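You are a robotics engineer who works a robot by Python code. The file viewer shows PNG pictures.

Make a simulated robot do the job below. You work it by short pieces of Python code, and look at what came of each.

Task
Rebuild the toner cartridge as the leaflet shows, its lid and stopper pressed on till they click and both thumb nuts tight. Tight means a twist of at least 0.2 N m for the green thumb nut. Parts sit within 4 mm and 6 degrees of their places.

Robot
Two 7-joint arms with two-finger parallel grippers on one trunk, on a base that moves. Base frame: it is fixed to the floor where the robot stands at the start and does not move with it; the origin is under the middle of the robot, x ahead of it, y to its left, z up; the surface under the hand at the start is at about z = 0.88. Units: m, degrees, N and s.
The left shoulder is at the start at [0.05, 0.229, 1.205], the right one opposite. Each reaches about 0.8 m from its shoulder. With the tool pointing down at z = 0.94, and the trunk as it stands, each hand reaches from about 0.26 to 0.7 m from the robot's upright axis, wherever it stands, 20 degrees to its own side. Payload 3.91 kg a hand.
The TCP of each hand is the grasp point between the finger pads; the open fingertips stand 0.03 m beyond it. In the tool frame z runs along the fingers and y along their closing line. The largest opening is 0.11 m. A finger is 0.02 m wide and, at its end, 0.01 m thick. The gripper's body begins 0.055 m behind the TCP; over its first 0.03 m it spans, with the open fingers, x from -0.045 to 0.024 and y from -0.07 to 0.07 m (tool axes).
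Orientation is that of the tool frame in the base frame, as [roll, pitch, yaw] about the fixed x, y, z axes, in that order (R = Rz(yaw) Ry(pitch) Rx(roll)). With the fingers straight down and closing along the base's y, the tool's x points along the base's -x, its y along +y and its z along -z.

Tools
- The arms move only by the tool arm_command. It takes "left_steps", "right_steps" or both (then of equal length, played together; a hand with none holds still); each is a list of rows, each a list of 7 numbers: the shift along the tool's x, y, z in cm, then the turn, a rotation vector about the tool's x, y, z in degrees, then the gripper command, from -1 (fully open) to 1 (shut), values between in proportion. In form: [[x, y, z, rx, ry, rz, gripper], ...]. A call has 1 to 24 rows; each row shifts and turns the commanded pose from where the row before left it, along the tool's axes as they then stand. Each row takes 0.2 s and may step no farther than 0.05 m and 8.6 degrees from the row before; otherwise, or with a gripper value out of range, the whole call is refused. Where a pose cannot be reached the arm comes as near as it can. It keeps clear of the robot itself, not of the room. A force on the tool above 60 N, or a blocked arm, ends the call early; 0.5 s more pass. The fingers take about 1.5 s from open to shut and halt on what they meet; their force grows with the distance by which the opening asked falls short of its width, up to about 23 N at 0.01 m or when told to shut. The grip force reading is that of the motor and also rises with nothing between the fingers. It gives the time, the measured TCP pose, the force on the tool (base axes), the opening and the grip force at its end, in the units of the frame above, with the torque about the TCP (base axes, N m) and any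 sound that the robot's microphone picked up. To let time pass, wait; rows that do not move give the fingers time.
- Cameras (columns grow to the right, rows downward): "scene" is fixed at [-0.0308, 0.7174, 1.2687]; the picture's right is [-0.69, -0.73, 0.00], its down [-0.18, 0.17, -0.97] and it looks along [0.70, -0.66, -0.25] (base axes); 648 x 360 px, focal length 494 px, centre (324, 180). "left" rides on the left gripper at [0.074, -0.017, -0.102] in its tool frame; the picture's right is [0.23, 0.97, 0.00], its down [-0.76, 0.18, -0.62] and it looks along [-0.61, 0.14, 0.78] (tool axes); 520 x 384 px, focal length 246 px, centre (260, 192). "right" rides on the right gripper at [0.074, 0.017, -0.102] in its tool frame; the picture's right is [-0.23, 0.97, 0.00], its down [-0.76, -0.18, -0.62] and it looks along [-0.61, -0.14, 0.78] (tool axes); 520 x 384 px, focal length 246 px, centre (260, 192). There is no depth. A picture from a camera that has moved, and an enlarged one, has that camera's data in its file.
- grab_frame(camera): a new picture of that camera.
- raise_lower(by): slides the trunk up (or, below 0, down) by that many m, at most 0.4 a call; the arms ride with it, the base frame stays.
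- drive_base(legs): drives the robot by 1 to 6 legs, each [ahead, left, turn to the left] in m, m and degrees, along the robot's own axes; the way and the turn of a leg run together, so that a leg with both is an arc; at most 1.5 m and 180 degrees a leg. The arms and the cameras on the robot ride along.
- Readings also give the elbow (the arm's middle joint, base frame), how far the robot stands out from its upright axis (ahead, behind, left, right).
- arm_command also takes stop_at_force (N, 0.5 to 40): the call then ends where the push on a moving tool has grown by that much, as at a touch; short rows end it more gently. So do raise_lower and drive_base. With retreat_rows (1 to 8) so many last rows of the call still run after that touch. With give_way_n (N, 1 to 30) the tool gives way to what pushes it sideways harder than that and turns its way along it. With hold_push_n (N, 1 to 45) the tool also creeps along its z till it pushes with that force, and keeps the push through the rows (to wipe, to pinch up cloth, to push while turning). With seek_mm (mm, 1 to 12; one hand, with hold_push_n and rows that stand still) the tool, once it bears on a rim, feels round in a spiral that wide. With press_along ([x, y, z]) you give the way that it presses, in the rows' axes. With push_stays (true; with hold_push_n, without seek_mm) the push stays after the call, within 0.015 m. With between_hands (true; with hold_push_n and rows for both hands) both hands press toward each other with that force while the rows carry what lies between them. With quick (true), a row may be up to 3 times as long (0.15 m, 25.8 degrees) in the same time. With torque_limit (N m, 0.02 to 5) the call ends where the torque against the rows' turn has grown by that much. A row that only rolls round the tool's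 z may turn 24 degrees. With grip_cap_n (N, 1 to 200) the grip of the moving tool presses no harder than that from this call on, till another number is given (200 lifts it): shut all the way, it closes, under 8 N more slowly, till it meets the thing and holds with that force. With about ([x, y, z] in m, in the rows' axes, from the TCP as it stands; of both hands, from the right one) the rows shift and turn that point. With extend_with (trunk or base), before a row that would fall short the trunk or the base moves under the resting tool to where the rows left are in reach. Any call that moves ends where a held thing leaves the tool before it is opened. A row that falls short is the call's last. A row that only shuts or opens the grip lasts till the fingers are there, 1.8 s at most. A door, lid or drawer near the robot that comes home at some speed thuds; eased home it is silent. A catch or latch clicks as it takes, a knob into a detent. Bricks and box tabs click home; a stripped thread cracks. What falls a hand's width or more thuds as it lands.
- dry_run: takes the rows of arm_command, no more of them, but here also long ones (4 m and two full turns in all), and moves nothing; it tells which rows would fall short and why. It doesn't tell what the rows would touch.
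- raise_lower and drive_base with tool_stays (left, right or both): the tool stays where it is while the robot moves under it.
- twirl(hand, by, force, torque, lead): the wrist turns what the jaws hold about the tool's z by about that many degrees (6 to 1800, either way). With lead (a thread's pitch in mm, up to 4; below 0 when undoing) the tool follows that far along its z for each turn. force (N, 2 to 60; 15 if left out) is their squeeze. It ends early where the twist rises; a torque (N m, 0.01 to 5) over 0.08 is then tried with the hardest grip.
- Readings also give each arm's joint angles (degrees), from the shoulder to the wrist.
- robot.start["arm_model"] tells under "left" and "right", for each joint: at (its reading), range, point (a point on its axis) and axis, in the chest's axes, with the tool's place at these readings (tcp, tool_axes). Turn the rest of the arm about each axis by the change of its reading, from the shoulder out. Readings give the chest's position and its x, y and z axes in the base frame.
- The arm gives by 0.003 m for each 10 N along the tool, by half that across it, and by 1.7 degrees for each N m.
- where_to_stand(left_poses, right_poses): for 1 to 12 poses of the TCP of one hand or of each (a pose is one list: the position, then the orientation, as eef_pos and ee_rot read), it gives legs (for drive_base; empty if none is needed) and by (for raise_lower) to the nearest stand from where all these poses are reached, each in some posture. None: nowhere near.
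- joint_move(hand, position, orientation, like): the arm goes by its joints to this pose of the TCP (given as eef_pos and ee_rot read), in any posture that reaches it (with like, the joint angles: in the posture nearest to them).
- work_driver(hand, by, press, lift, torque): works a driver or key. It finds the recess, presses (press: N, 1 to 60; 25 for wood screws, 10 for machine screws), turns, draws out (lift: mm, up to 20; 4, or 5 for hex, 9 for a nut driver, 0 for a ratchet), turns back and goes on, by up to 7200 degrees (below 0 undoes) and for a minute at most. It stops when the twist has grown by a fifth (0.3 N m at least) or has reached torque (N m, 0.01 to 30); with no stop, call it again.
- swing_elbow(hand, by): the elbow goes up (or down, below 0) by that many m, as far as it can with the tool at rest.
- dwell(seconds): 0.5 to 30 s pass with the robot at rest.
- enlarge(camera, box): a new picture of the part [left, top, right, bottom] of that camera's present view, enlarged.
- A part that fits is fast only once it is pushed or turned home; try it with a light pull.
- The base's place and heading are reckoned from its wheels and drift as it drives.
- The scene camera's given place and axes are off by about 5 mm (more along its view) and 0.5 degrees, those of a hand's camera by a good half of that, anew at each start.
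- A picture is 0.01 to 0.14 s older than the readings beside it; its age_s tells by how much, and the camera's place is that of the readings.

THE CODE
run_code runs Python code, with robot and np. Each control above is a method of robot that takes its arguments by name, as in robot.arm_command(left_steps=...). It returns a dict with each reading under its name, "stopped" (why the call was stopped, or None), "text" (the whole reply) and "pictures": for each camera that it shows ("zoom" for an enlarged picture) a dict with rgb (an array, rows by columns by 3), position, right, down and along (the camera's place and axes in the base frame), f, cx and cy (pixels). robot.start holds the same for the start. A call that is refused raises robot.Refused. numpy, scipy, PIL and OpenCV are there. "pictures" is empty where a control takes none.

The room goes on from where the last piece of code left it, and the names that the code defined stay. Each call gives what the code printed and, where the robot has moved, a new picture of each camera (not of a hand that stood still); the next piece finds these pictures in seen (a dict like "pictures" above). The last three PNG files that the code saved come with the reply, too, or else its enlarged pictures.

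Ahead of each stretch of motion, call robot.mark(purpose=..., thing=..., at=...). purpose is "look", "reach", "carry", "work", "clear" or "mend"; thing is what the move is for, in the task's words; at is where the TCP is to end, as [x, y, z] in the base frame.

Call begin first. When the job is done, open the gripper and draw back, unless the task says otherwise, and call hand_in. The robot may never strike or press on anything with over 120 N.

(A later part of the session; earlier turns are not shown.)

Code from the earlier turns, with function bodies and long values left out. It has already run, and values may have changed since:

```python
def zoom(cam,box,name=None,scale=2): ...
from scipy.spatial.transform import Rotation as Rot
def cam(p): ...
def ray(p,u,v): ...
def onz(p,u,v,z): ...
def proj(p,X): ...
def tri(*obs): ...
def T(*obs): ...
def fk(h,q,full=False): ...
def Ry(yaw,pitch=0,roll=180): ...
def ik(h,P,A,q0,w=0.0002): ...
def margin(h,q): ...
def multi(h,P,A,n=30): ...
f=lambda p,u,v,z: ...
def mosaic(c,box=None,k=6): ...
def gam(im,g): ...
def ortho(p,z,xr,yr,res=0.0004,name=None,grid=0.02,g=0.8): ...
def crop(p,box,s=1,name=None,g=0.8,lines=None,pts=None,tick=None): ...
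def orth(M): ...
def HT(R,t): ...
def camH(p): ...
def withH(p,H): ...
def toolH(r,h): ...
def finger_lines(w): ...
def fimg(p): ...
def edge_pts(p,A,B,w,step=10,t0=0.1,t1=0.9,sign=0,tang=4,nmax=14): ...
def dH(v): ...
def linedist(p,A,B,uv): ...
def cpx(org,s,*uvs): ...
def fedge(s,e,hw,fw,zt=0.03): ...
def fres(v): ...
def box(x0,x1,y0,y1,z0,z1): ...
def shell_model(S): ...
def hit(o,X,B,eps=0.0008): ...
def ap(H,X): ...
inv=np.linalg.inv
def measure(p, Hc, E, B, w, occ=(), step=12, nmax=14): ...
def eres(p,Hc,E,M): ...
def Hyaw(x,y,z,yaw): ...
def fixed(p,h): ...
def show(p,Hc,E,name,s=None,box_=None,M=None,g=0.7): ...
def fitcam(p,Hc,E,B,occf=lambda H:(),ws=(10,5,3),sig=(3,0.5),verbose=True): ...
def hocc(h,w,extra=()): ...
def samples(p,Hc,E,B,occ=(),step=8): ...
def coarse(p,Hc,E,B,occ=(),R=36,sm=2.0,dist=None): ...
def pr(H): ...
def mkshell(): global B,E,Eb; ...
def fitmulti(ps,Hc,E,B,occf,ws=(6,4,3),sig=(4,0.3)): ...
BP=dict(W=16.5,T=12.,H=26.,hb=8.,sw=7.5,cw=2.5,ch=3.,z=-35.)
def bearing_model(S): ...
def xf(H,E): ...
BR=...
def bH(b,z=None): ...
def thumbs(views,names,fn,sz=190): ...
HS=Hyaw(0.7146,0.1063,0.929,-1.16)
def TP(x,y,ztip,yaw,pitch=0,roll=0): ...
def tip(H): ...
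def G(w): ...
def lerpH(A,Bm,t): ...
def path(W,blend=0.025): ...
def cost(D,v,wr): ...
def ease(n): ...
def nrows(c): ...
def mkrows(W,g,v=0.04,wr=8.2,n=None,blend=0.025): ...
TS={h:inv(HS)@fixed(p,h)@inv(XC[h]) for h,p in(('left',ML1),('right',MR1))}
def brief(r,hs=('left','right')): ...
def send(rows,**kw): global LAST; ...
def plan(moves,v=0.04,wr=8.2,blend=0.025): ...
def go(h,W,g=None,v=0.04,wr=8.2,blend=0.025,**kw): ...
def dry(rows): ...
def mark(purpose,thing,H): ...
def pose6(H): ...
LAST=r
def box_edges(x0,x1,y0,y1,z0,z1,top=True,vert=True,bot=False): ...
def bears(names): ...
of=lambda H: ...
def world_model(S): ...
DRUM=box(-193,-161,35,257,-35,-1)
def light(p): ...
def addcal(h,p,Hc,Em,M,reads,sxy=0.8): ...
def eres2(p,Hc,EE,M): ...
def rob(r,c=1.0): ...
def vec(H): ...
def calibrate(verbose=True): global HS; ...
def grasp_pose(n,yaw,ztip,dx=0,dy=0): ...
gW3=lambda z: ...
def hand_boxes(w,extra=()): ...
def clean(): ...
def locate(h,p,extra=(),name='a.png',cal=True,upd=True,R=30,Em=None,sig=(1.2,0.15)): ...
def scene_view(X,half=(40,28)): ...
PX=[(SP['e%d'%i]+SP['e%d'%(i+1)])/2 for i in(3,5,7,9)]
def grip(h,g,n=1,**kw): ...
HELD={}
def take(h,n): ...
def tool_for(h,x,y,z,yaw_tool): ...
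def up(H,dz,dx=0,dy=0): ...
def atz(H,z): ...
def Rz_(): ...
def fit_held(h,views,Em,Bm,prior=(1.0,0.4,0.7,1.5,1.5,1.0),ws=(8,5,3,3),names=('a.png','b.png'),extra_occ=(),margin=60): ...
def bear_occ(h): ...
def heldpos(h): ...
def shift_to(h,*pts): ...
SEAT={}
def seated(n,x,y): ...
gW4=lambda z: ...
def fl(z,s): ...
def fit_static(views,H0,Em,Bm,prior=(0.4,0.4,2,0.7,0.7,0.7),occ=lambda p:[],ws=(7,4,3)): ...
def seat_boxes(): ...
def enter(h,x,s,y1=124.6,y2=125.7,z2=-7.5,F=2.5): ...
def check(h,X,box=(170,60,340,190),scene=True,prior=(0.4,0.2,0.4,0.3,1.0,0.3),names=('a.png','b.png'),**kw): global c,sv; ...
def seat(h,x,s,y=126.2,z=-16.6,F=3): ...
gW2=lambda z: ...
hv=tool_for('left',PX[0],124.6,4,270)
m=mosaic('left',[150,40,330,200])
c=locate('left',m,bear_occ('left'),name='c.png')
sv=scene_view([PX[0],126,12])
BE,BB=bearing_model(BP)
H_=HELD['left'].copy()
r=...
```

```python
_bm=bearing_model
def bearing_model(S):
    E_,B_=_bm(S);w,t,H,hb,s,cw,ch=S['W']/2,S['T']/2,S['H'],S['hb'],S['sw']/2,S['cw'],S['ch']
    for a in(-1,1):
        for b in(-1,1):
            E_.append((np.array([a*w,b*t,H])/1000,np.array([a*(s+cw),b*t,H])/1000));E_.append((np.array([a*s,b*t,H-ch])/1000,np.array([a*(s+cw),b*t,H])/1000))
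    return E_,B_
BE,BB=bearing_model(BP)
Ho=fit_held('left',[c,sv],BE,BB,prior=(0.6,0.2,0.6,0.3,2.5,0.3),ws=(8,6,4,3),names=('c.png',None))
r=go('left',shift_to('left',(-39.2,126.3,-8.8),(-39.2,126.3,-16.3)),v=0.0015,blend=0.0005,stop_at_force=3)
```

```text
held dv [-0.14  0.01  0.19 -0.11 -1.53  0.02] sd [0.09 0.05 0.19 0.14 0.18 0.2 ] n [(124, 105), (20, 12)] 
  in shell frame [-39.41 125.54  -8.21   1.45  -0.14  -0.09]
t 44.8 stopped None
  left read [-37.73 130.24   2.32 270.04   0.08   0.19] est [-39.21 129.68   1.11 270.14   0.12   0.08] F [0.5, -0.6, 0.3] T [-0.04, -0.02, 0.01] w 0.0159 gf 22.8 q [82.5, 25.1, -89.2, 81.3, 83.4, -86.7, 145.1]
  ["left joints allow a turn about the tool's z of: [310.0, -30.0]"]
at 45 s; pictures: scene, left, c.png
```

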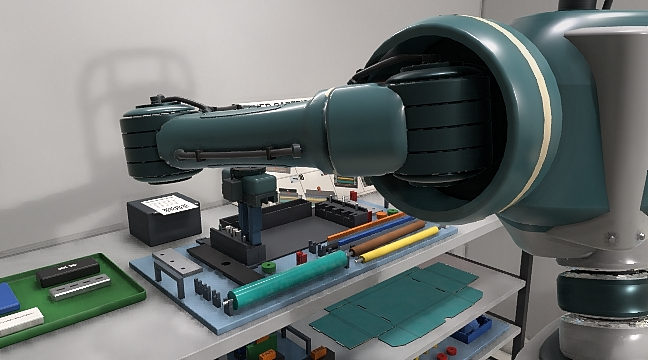

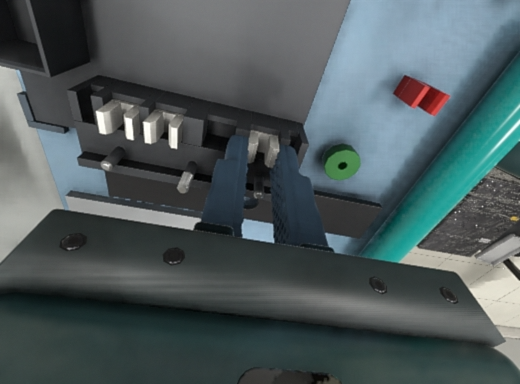

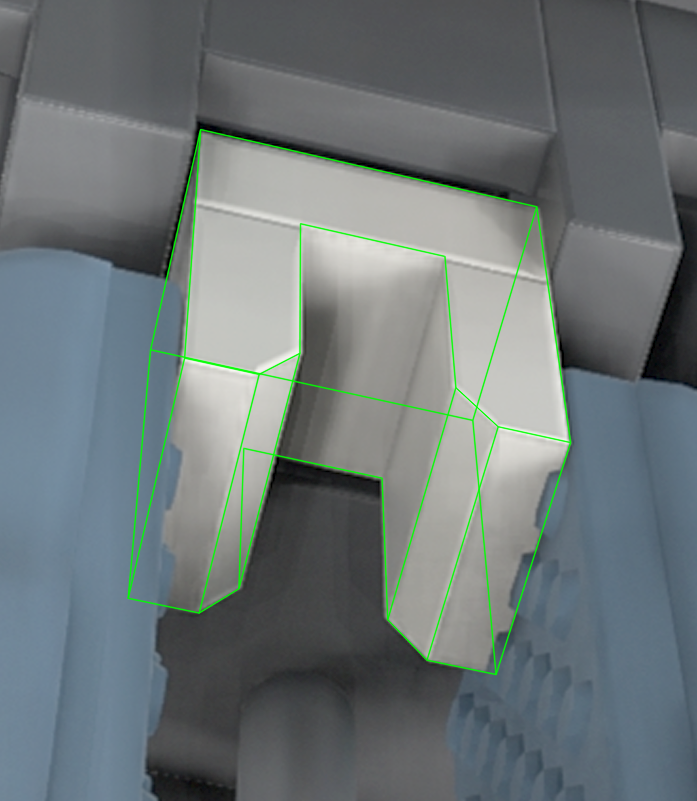

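```python
waitL=TP(-178,340,110,270)
mark("clear","white bearing",waitL)
r=grip('left',G(21));seated('W2',PX[0],126.1);XOCC=[DRUM]+seat_boxes()
TS['right']=inv(HS)@toolH(LAST,'right')
yawW1=BR['W1'][2]+180
gW1=lambda z:grasp_pose('W1',yawW1,z,2)
mark("reach","white bearing (front right)",gW1(-17))
r=send(plan({'left':([atz(TS['left'],60),waitL],lambda t,H:G(21) if t<0.3 else G(44)),'right':([gW1(25),gW1(4)],G(17))},v=0.035,blend=0.02))
m=mosaic('right',[170,15,340,200]);c=locate('right',m)
sv=scene_view([-20,126,5]);Ho=fit_static([sv],SEAT['W2'],BE,BB);crop(sv,[100,40,380,296],3.2,'b.png',lines=xf(SEAT['W2'],BE),g=0.6);
```

```text
t 45.4 stopped None
  left read [-37.78 130.28   2.32 270.04   0.18   0.09] est [-39.21 129.68   1.11 270.14   0.12   0.08] F [0.8, -0.4, 0.6] T [0.02, 0.01, -0.01] w 0.0209 gf 0.1 q [82.5, 25.2, -89.2, 81.4, 83.4, -86.7, 145.1]
  ["left joints allow a turn about the tool's z of: [310.0, -30.0]"]
t 48.5 stopped None
  left read [-177.24  339.92  111.52  270.44    0.38   -0.01] est [-178.  340.  110.  270.   -0.    0.] F [0.2, 0.2, -1.4] T [0.01, -0.02, 0.02] w 0.0441 gf 0.1 q [89.6, 72.2, -79.9, 118.0, 94.2, -98.4, 135.3]
  right read [-181.11 -283.4     4.87  177.74   -0.18   -0.12] est [-181.94 -279.52    4.    177.75    0.      0.  ] F [1.0, 0.6, -0.5] T [-0.01, -0.03, -0.01] w 0.0172 gf 0.0 q [82.0, 72.4, -92.4, 121.8, -97.2, 82.7, -126.6]
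  ["left joints allow a turn about the tool's z of: [300.0, -30.0]", "right joints allow a turn about the tool's z of: [290.0, -40.0]"]
locate right n 64 inl 54 med 0.38 coarse 3.8 
  vision [-181.69 -282.83    4.01  178.     -0.27   -0.25] 
  pred   [-181.94 -279.52    4.    177.75    0.      0.  ] 
  read   [-180.93 -282.35    5.26  177.78   -0.22   -0.13] sd [0.26 0.14 0.52 0.12 0.14 0.09]
static [-38.98 126.32 -16.74  -0.4    0.     0.03] sd [0.36 0.29 0.23 0.59 0.57 0.63] n [(31, 30)]
at 48 s; pictures: scene, right, left, a.png, b.png
```

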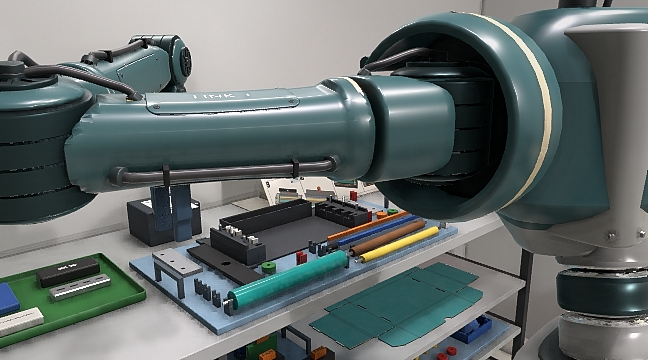

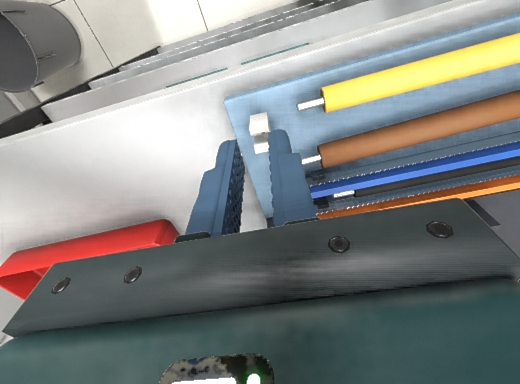

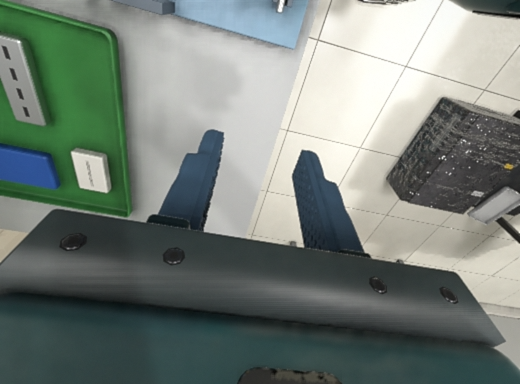

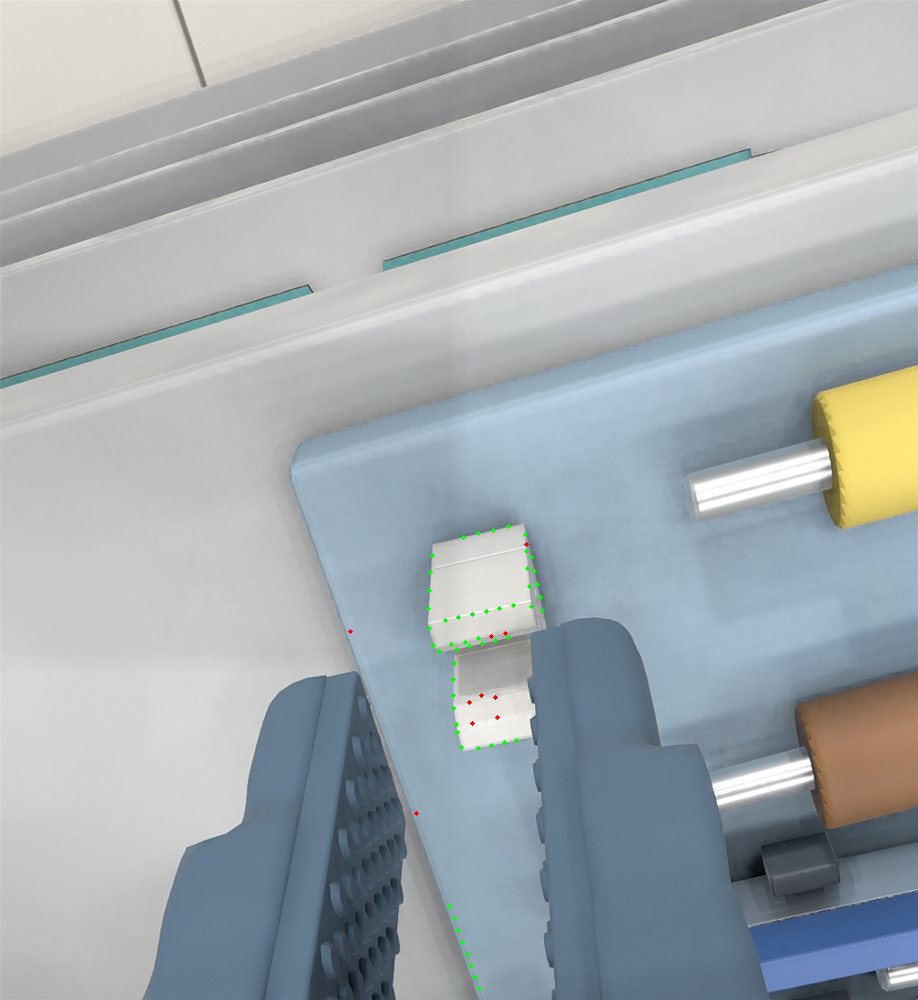

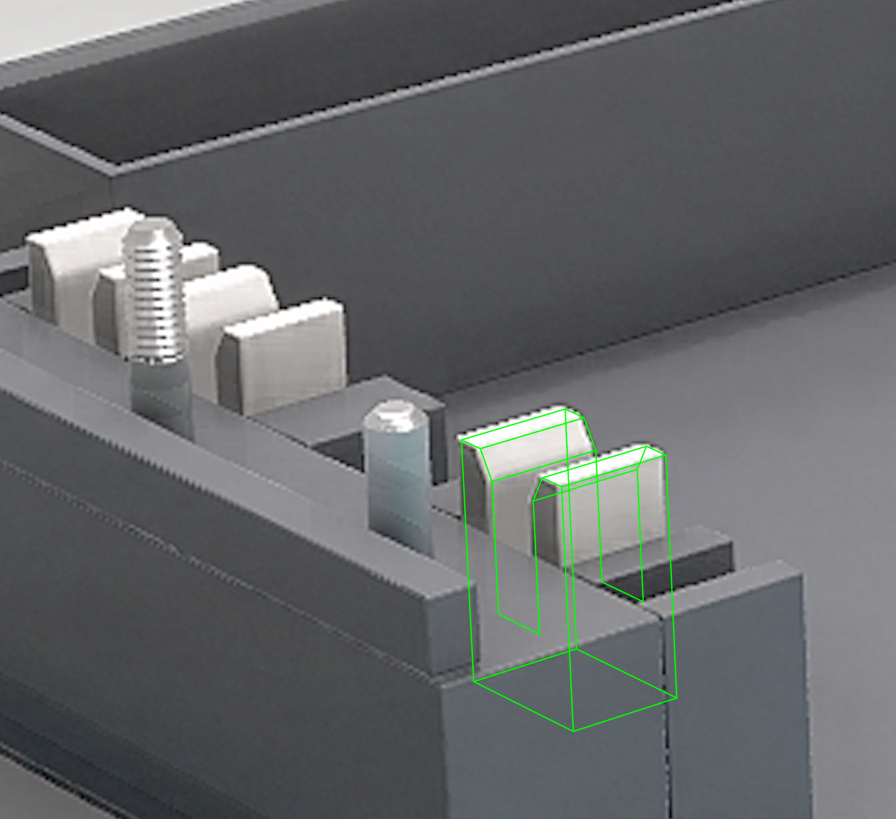

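```python
TS['right']=atz(TS['right'],4.5)
r=go('right',[up(gW1(-2),0,0,0.3),up(gW1(-17),0,0,0.3)],v=0.008,blend=0.003,stop_at_force=4)
assert not r['stopped']
m=mosaic('right',[215,80,300,170]);c=locate('right',m,cal=False)
Hsave=HELD.get('right');HELD['right']=inv(TS['right'])@bH(BR['W1']);print(pr(HELD['right']))
hv=tool_for('right',PX[1],124.8,4,180)
rows=plan({'right':([atz(TS['right'],62),atz(hv,62),hv,up(hv,-21,0,1.5)],1.0)},v=0.04,blend=0.02);dry(rows)
```

```text
t 50.0 stopped None
  right read [-182.84 -277.31  -14.93  177.14    0.12    0.28] est [-181.94 -279.22  -17.    177.75    0.      0.  ] F [0.3, 0.7, -0.4] T [0.04, -0.02, 0.0] w 0.0172 gf 0.0 q [79.5, 71.3, -93.7, 121.6, -100.5, 80.1, -124.5]
  ["right joints allow a turn about the tool's z of: [290.0, -40.0]"]
locate right n 68 inl 64 med 0.72 coarse 3.3 
  vision [-182.91 -278.26  -16.56  177.24    0.16    0.17] 
  pred   [-181.94 -279.22  -17.    177.75    0.      0.  ] 
  read   [-182.45 -277.41  -14.82  177.23    0.15    0.27] sd [0.25 0.11 0.43 0.12 0.13 0.14]
[  -2.98   -1.14   48.63 -179.84   -0.16  179.5 ]
16 rows: every row is in reach
at 50 s; pictures: scene, right, a.png
```

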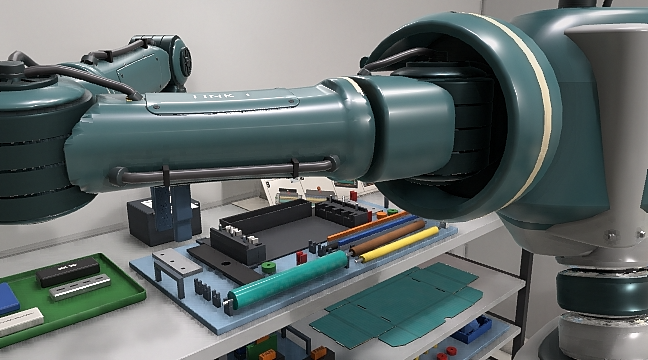

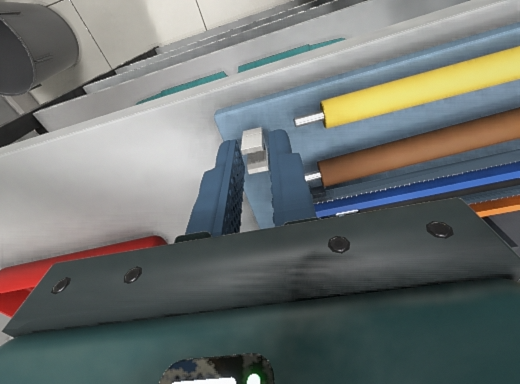

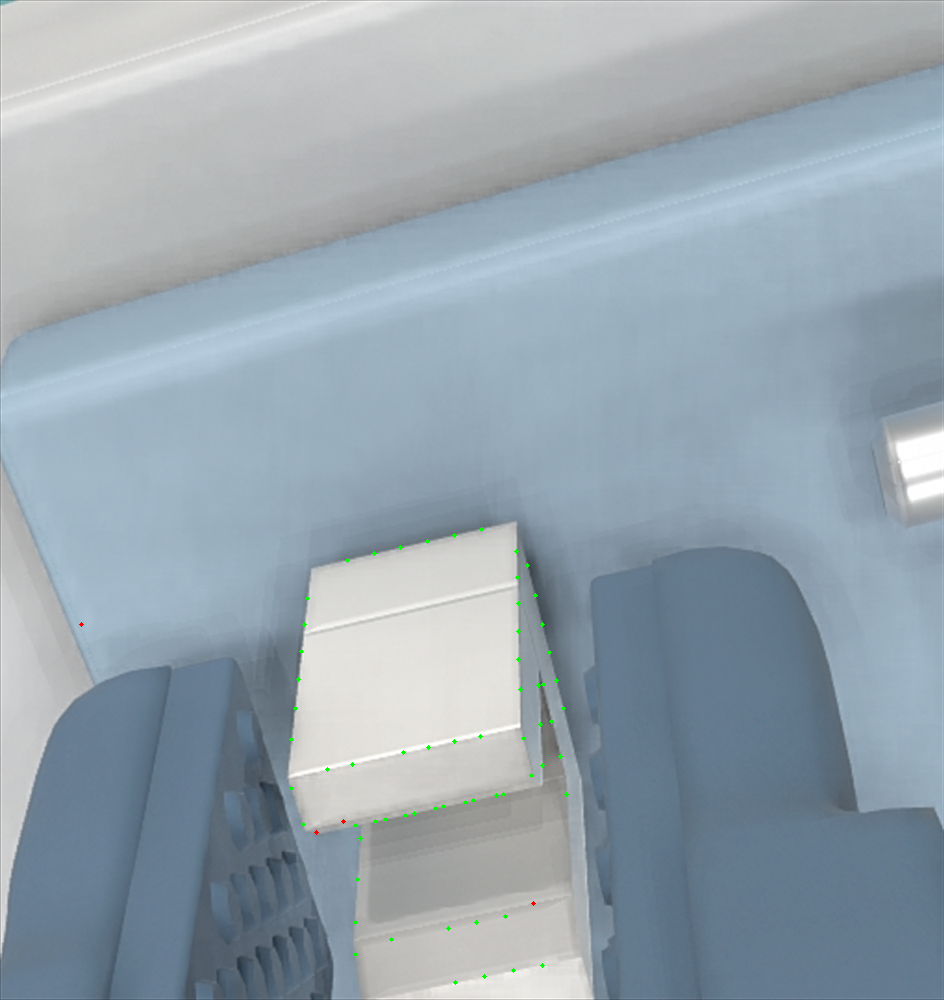

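```python
take('right','W1')
r=grip('right',1.0)
hv=tool_for('right',PX[1],124.6,3.5,180)
mark("carry","white bearing",tool_for('right',PX[1],126.1,-17,180))
r=go('right',[atz(TS['right'],62),atz(hv,58),hv],v=0.04,blend=0.02)
m=mosaic('right',[180,20,350,200]);c=locate('right',m,bear_occ('right'),name='c.png')
sv=scene_view([PX[1],126,12]);Ho=fit_held('right',[c,sv],BE,BB,prior=(1.5,0.4,1.5,0.4,2,0.5),ws=(14,8,5,3,3))
```

```text
held [ -2.98   0.    48.63 180.    -0.16 180.  ]
t 50.5 stopped None
  right read [-182.84 -277.31  -15.13  177.14    0.12    0.28] est [-182.91 -278.26  -16.56  177.24    0.16    0.17] F [0.1, 0.4, 0.6] T [-0.01, -0.01, 0.01] w 0.0112 gf 23.2 q [79.5, 71.3, -93.7, 121.6, -100.5, 80.1, -124.5]
  ["right joints allow a turn about the tool's z of: [290.0, -40.0]"]
t 53.9 stopped None
  right read [-14.98 125.84  23.01 180.14   0.11   0.38] est [-16.1  124.6   22.12 180.     0.     0.16] F [0.7, 0.1, 0.2] T [0.0, 0.03, -0.01] w 0.0111 gf 23.1 q [86.7, -16.5, -92.2, 35.4, -91.1, 86.5, -126.9]
  ["right joints allow a turn about the tool's z of: [300.0, -40.0]"]
locate right n 114 inl 86 med 0.74 coarse 3.77 
  vision [-15.89 126.39  21.9  180.25   0.04   0.31] 
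  pred   [-16.1  124.6   22.12 180.     0.     0.16] 
  read   [-15.22 125.84  22.86 180.25   0.11   0.32] sd [0.11 0.12 0.21 0.14 0.12 0.06]
held dv [-0.2   0.05 -0.65 -0.04 -0.28  0.36] sd [0.12 0.09 0.22 0.27 0.16 0.28] n [(95, 78), (25, 18)] 
  in shell frame [-12.62 126.44   3.94   0.01  -0.42  -0.1 ]
at 54 s; pictures: scene, right, c.png, a.png, b.png
```

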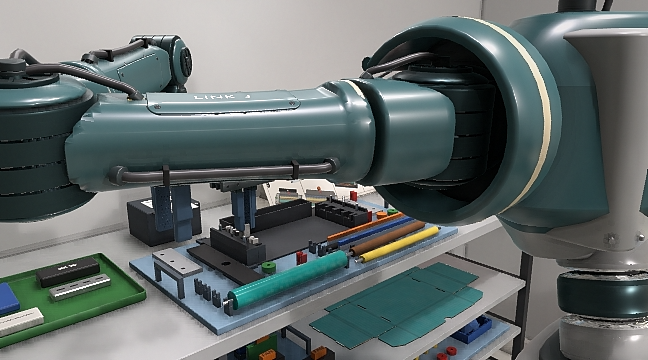

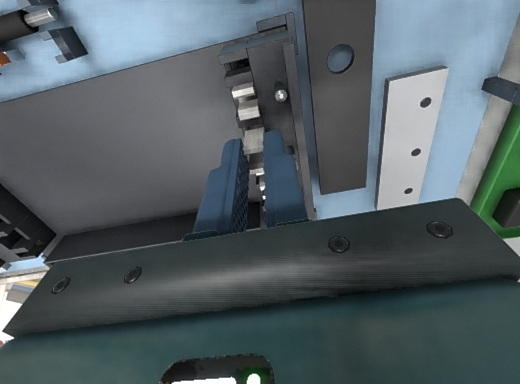

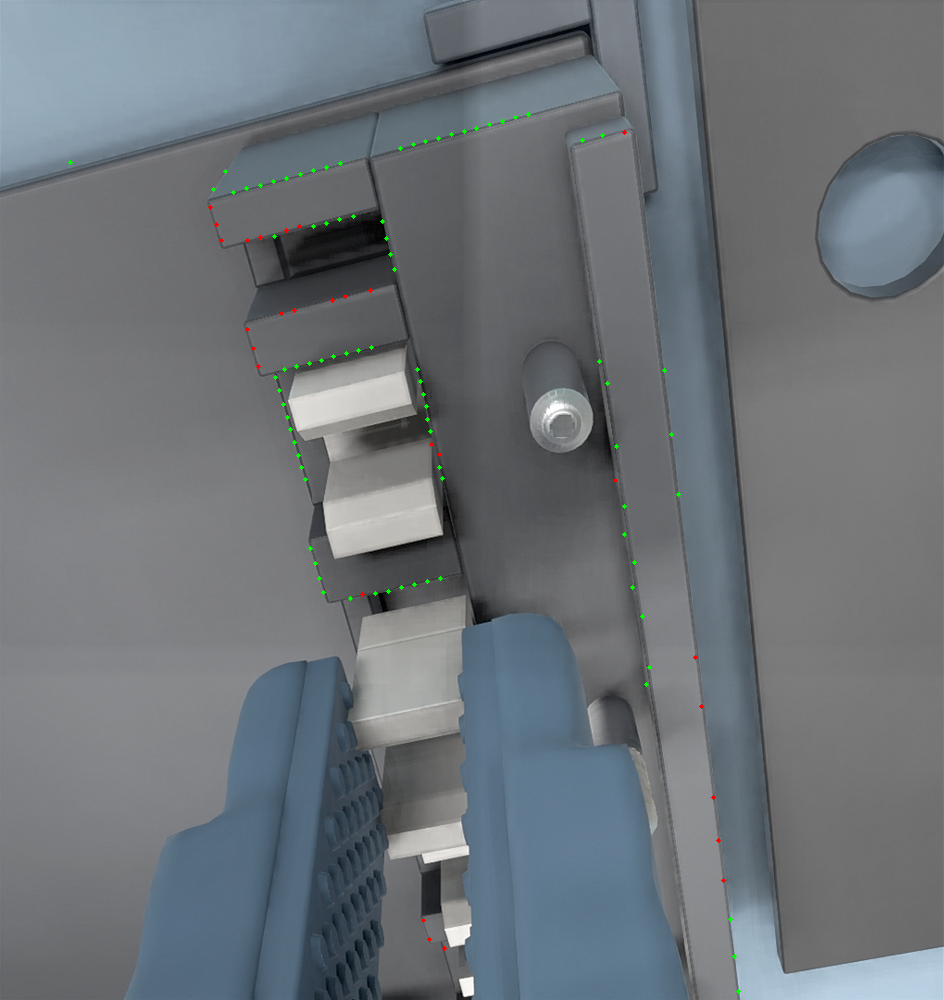

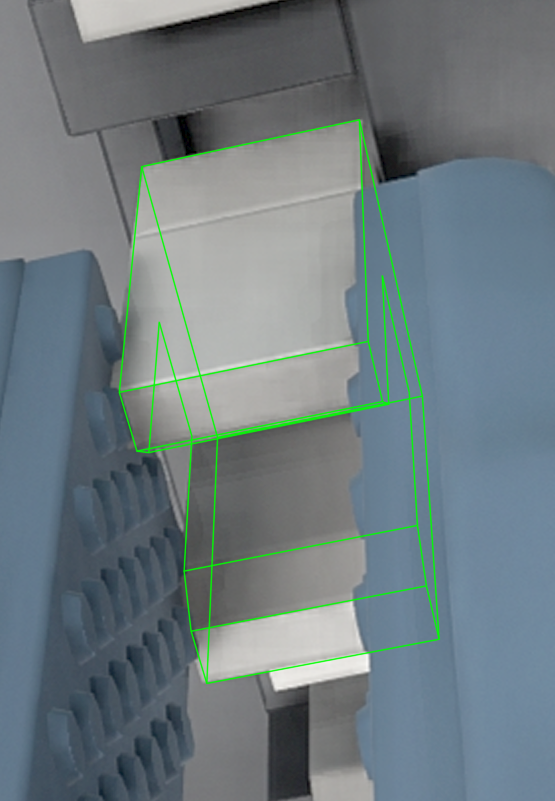

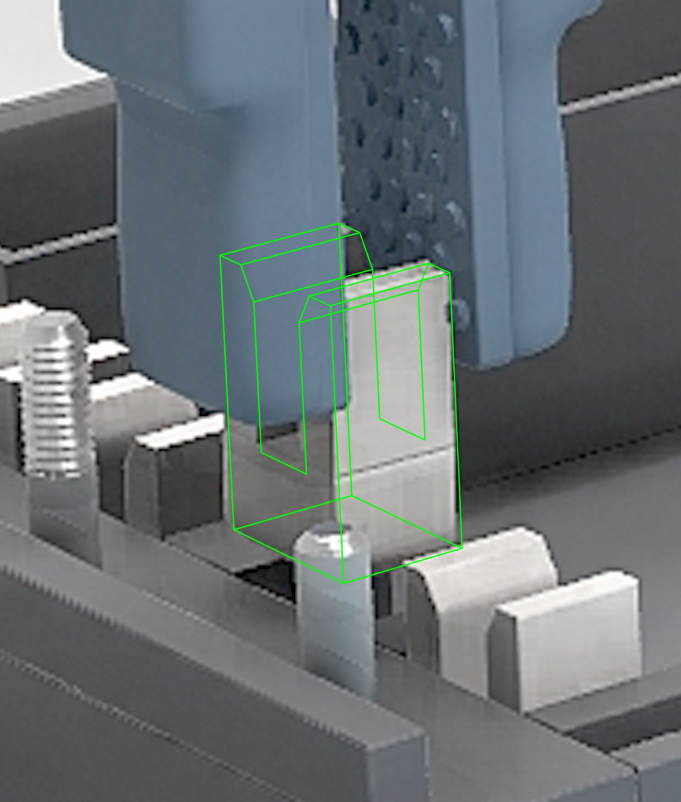

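```python
r=go('right',shift_to('right',(PX[1]-0.1,125.0,1.3)),v=0.002,stop_at_force=2.5)
Ho=check('right',[PX[1],126,10],box=(200,40,370,170))
```

```text
t 55.2 stopped stopped in row 2 (right hand): the force on the tool changed by as much as was asked; the commanded pose now lies on the row's line, as far along as the tool got
  right read [-16.16 124.81  18.21 180.14   0.11   0.38] est [-16.44 124.95  19.26 180.25   0.04   0.31] F [-1.7, 0.5, 0.2] T [-0.01, 0.02, -0.03] w 0.0111 gf 22.6 q [86.4, -15.7, -92.4, 36.8, -91.3, 86.3, -126.3]
  ["right joints allow a turn about the tool's z of: [300.0, -40.0]", "stopped in row 2 (right hand): the force on the tool changed by as much as was asked; the commanded pose now lies on the row's line, as far along as the tool got"]
locate right n 106 inl 75 med 0.8 coarse 4.21 
  vision [-17.41 124.75  19.09 180.27   0.05   0.28] 
  pred   [-16.44 124.95  19.26 180.25   0.04   0.31] 
  read   [-16.36 124.83  19.42 180.19   0.12   0.33] sd [0.12 0.12 0.28 0.14 0.13 0.08]
held dv [ 0.08 -0.03 -0.19 -0.03 -0.03  0.08] sd [0.11 0.08 0.21 0.25 0.16 0.23] n [(78, 75), (23, 18)] 
  in shell frame [-14.23 124.77   1.31   0.03  -0.42  -0.16]
at 55 s; pictures: scene, right, a.png, b.png
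```

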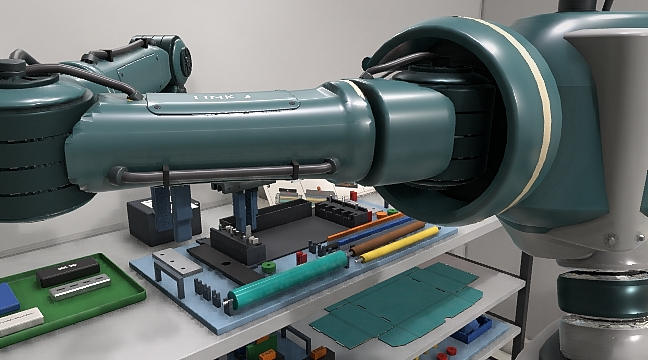

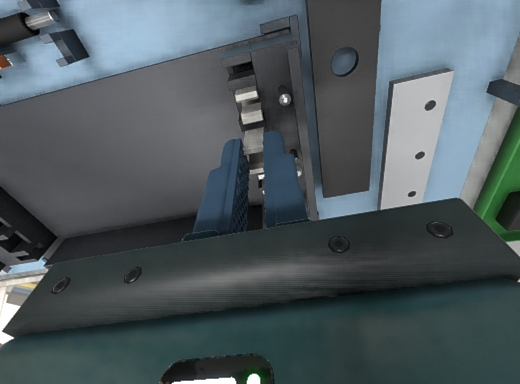

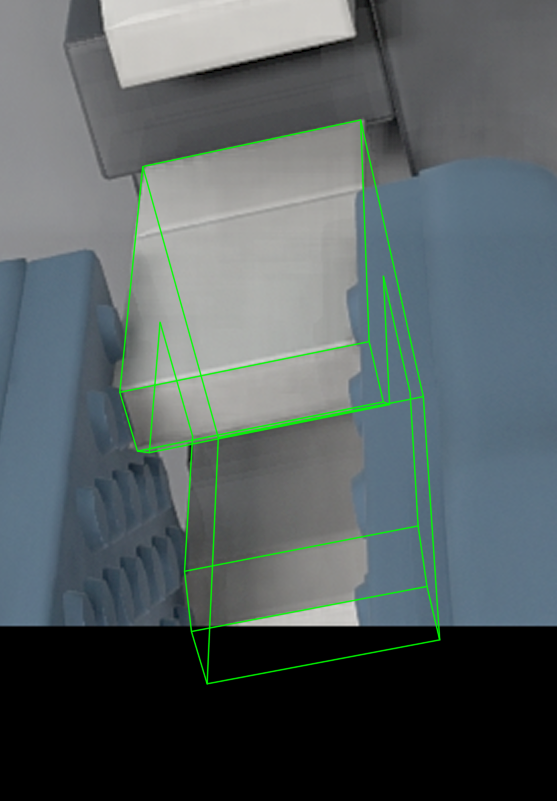

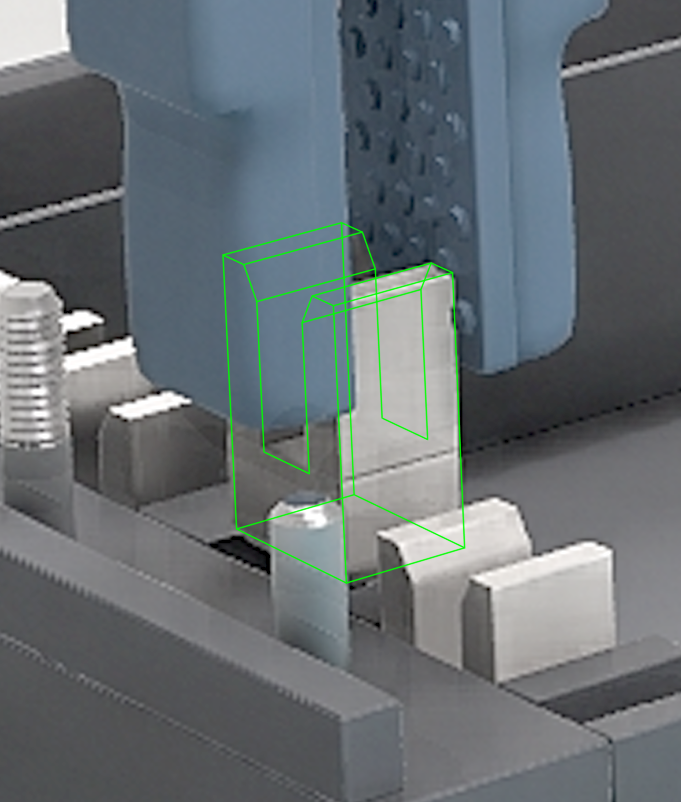

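```python
r=go('right',shift_to('right',(-13.25,124.9,0.6),(-13.0,125.0,-1.2),(-13.05,125.6,-7.5)),v=0.0013,blend=0.0004,stop_at_force=4)
Ho=check('right',[PX[1],126,5],box=(200,55,370,185))
```

```text
t 56.5 stopped stopped in row 4 (right hand): the force on the tool changed by as much as was asked; the commanded pose now lies on the row's line, as far along as the tool got
  right read [-16.06 124.97  18.01 180.14   0.01   0.38] est [-16.23 125.58  10.28 180.27   0.05   0.28] F [0.5, -0.2, 0.3] T [-0.03, 0.01, 0.03] w 0.0111 gf 22.9 q [86.4, -15.7, -92.4, 36.7, -91.3, 86.3, -126.3]
  ["right joints allow a turn about the tool's z of: [300.0, -40.0]", "stopped in row 4 (right hand): the force on the tool changed by as much as was asked; the commanded pose now lies on the row's line, as far along as the tool got"]
locate right n 92 inl 63 med 0.77 coarse 4.33 
  vision [-17.29 124.77  18.62 180.22  -0.02   0.33] 
  pred   [-16.23 125.58  10.28 180.27   0.05   0.28] 
  read   [-16.27 124.96  19.24 180.2    0.07   0.34] sd [0.13 0.12 0.27 0.14 0.15 0.09]
held dv [-0.01  0.    0.04  0.02  0.02  0.07] sd [0.1  0.08 0.19 0.23 0.15 0.23] n [(94, 81), (26, 20)] 
  in shell frame [-14.09 124.81   0.81   0.07  -0.46  -0.28]
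at 56 s; pictures: scene, a.png, b.png
```

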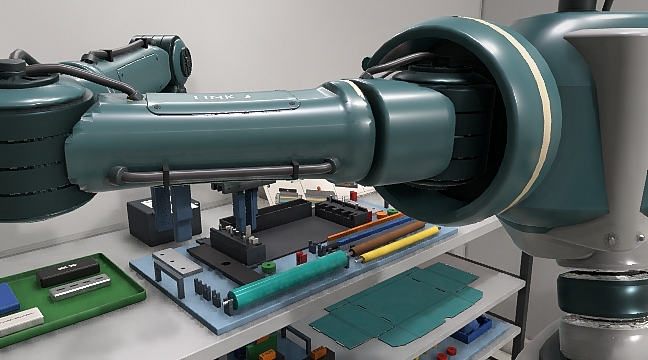

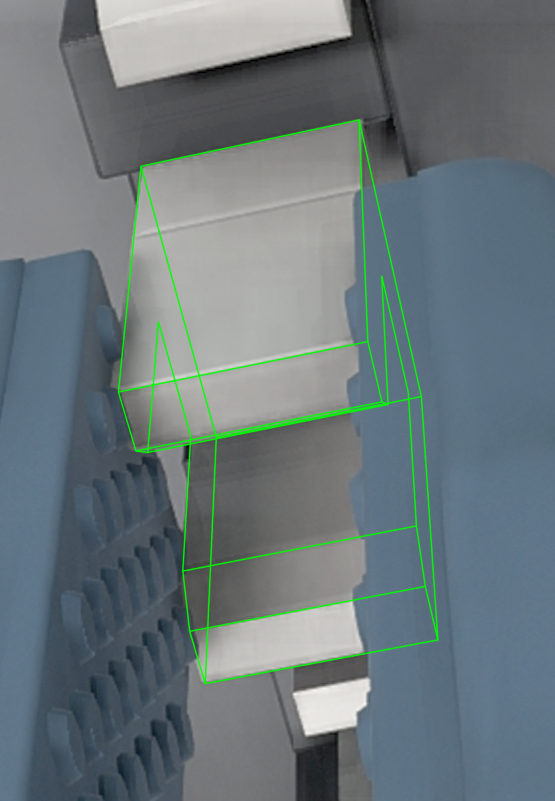

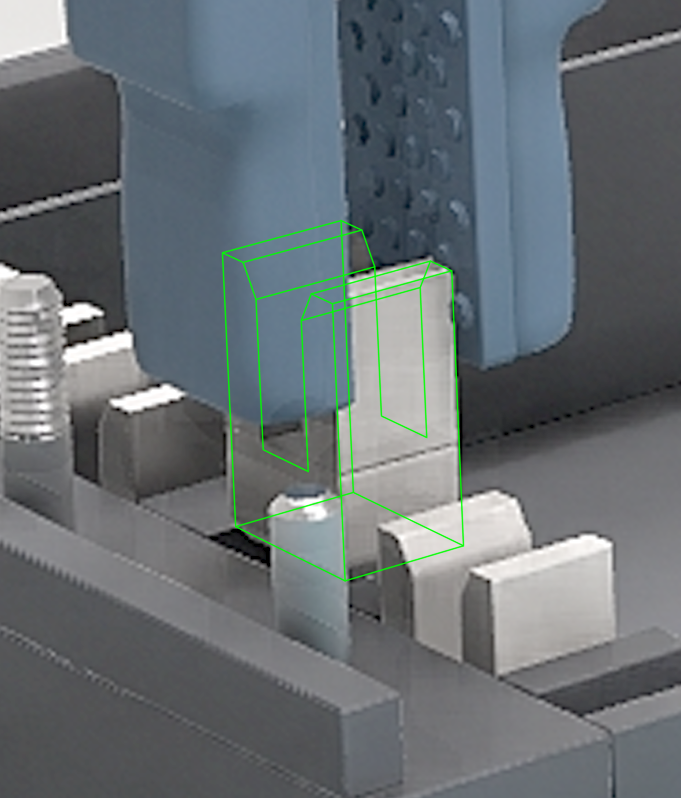

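```python
r=go('right',[up(TS['right'],0.3,1.0,0)],v=0.001)
Ho=check('right',[PX[1],126,5],box=(200,55,370,185))
```

```text
t 56.9 stopped None
  right read [-15.99 123.62  19.51 180.04   0.11   0.28] est [-16.29 124.77  18.92 180.22  -0.02   0.33] F [1.2, 0.6, 0.0] T [0.0, 0.0, -0.01] w 0.0111 gf 23.3 q [86.4, -15.8, -92.4, 36.5, -91.2, 86.3, -126.5]
  ["right joints allow a turn about the tool's z of: [300.0, -40.0]"]
locate right n 78 inl 61 med 0.62 coarse 4.25 
  vision [-16.5  124.    18.52 180.09   0.04   0.23] 
  pred   [-16.29 124.77  18.92 180.22  -0.02   0.33] 
  read   [-16.33 123.73  19.66 180.15   0.13   0.23] sd [0.13 0.12 0.26 0.14 0.15 0.07]
held dv [ 0.05  0.02 -0.1   0.01 -0.   -0.  ] sd [0.11 0.07 0.19 0.22 0.16 0.22] n [(95, 88), (21, 15)] 
  in shell frame [-13.38 124.04   0.81   0.01  -0.36  -0.4 ]
at 57 s; pictures: scene, a.png, b.png
```

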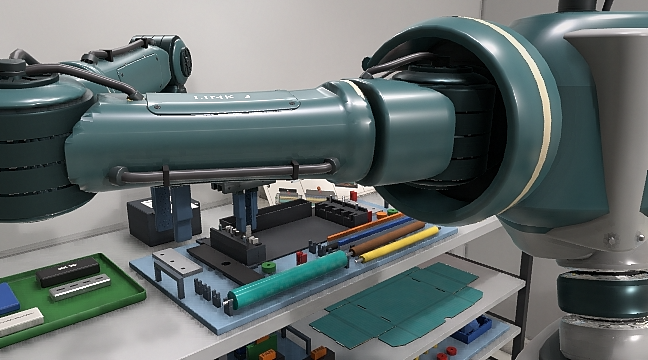

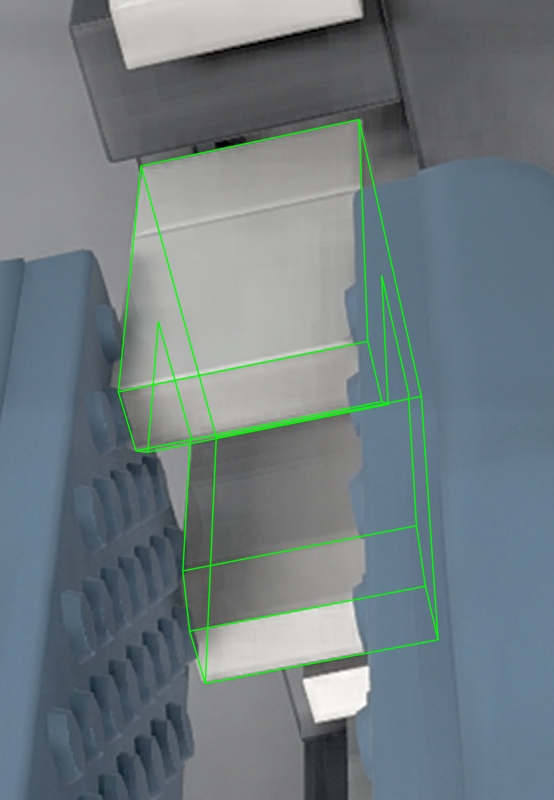

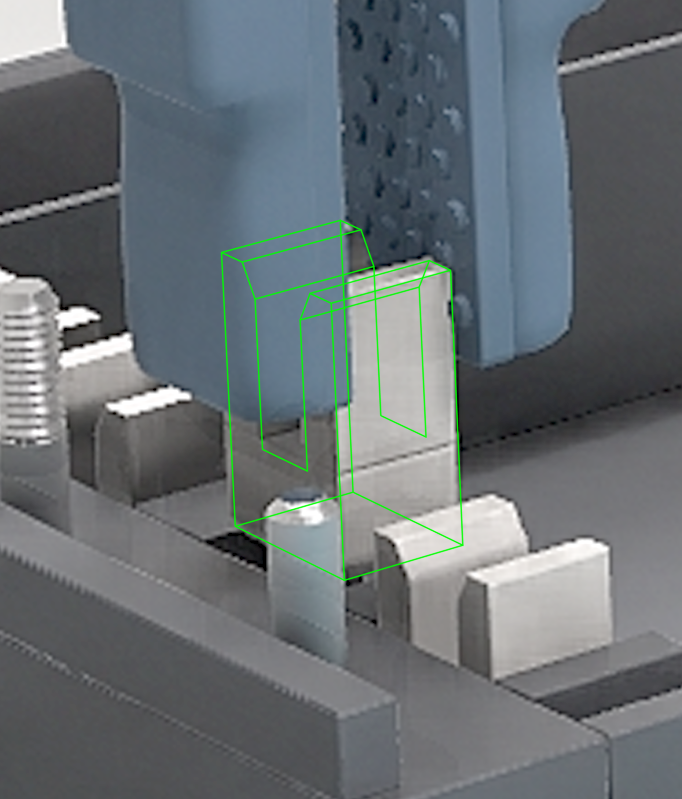

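```python
r=go('right',shift_to('right',(-13.3,124.1,-1.5),(-13.3,125.5,-7)),v=0.0015,blend=0.0005,stop_at_force=4)
Ho=check('right',[PX[1],126,5],box=(200,55,370,185))
```

```text
t 58.7 stopped None
  right read [-14.61 124.54  11.51 180.04   0.11   0.28] est [-16.42 125.46  10.71 180.09   0.04   0.23] F [1.1, -0.4, 0.5] T [-0.02, -0.02, -0.02] w 0.0111 gf 23.0 q [85.6, -16.6, -92.8, 34.8, -91.5, 85.5, -127.3]
  ["right joints allow a turn about the tool's z of: [300.0, -40.0]"]
locate right n 94 inl 71 med 0.81 coarse 3.67 
  vision [-15.54 125.31  10.57 180.17   0.04   0.29] 
  pred   [-16.42 125.46  10.71 180.09   0.04   0.23] 
  read   [-15.13 124.73  11.58 180.12   0.11   0.28] sd [0.1  0.11 0.18 0.14 0.14 0.08]
held dv [ 0.08 -0.03 -0.12  0.06  0.02  0.01] sd [0.2  0.09 0.21 0.24 0.36 0.23] n [(84, 63), (15, 14)] 
  in shell frame [-12.49 125.32  -7.02  -0.05  -0.4   -0.33]
at 59 s; pictures: scene, right, a.png, b.png
```

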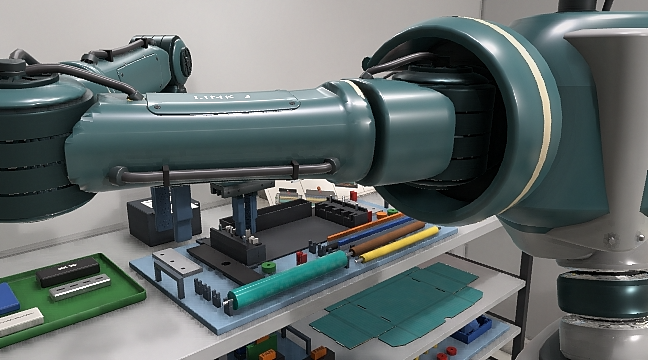

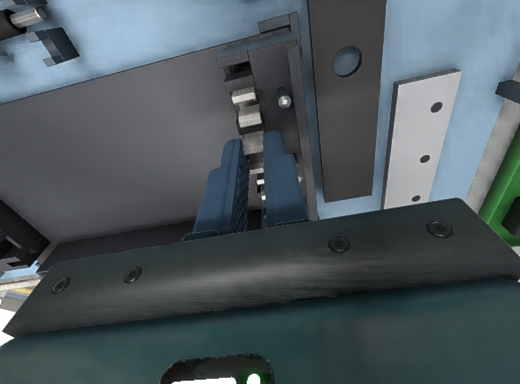

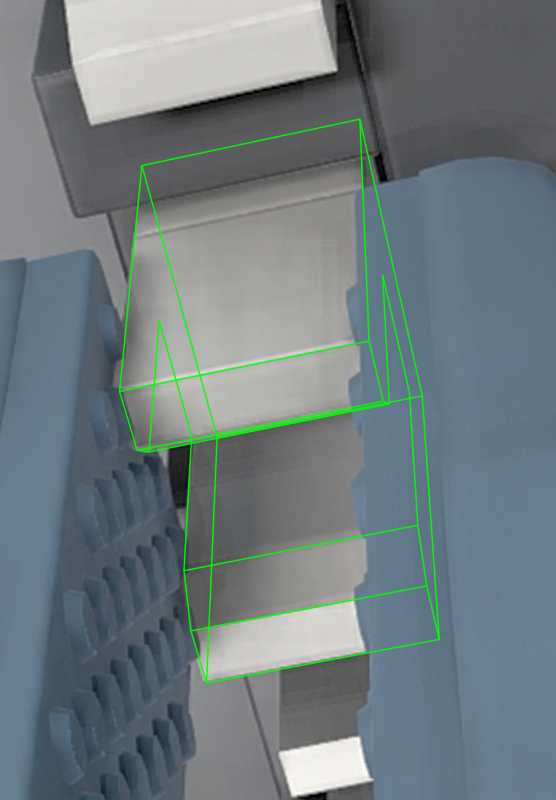

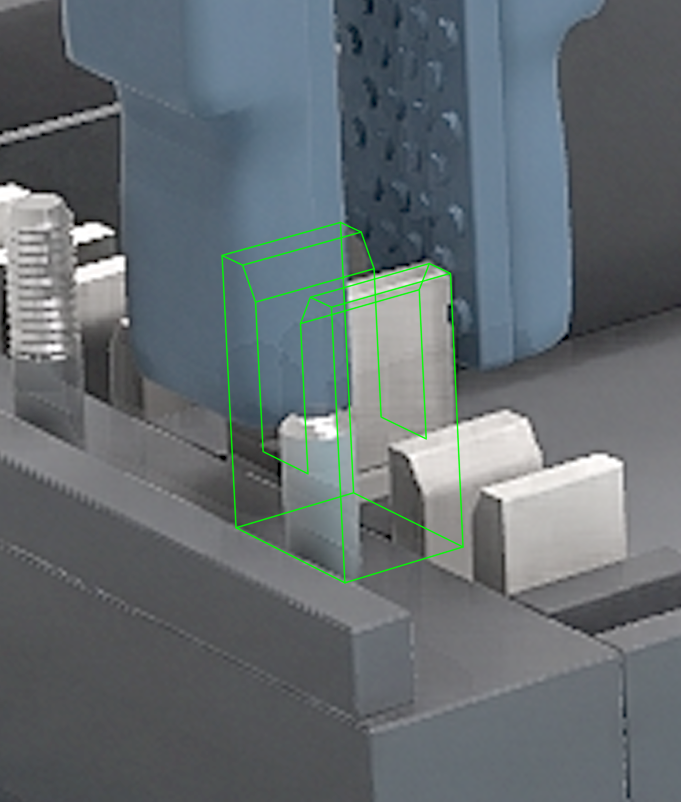

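```python
r=go('right',shift_to('right',(-12.7,126.2,-8.5),(-12.7,126.2,-16.2)),v=0.0018,blend=0.0005,stop_at_force=4)
assert not r['stopped']
mark("clear","white bearing",up(TS['right'],40))
r=grip('right',G(15.3));seated('W1',PX[1],126.1);XOCC=[DRUM]+seat_boxes()
yawR1=BR['R1'][2]+90
gR1=lambda z:grasp_pose('R1',yawR1,z,2)
mark("reach","red bearing (middle)",gR1(-17))
r=go('right',[atz(TS['right'],50),gR1(45),gR1(4)],lambda t,H:G(15.3) if t<0.3 else G(22),v=0.03,blend=0.02)
m=mosaic('right',[150,15,320,200]);c=locate('right',m)
sv=scene_view([-13,126,5]);Ho=fit_static([sv],SEAT['W1'],BE,BB);crop(sv,[100,40,380,296],3.2,'b.png',lines=xf(SEAT['W1'],BE),g=0.6);
```

```text
t 60.3 stopped None
  right read [-15.65 126.42   3.01 180.04   0.11   0.28] est [-15.75 126.19   1.39 180.17   0.04   0.29] F [0.7, -0.3, -0.5] T [-0.02, 0.0, 0.0] w 0.0111 gf 23.1 q [84.7, -16.9, -93.2, 34.2, -91.9, 84.8, -127.5]
  ["right joints allow a turn about the tool's z of: [300.0, -40.0]"]
t 61.1 stopped None
  right read [-15.75 126.52   2.91 180.04   0.11   0.28] est [-15.75 126.19   1.39 180.17   0.04   0.29] F [-0.2, -0.1, 0.3] T [-0.03, 0.01, 0.03] w 0.0154 gf 0.1 q [84.7, -17.0, -93.2, 34.2, -91.9, 84.8, -127.5]
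  ["right joints allow a turn about the tool's z of: [300.0, -40.0]"]
t 64.7 stopped None
  right read [-122.89   82.37    4.46   84.64   -0.08   -0.08] est [-123.56   82.16    4.     84.56    0.      0.  ] F [-0.4, 0.2, -0.2] T [-0.01, -0.02, 0.01] w 0.0223 gf 0.0 q [85.7, 3.9, -94.5, 83.0, -93.7, 84.7, -3.9]
  ["right joints allow a turn about the tool's z of: [190.0, -160.0]"]
locate right n 73 inl 61 med 0.45 coarse 4.02 
  vision [-123.09   83.52    4.13   84.42    0.02   -0.2 ] 
  pred   [-123.56   82.16    4.     84.56    0.      0.  ] 
  read   [-122.37   81.77    4.93   84.65   -0.02   -0.1 ] sd [0.26 0.13 0.47 0.12 0.14 0.08]
static [-12.88 126.4  -16.93  -0.45   0.19   0.02] sd [0.36 0.29 0.24 0.61 0.61 0.66] n [(22, 22)]
at 65 s; pictures: scene, right, a.png, b.png
```

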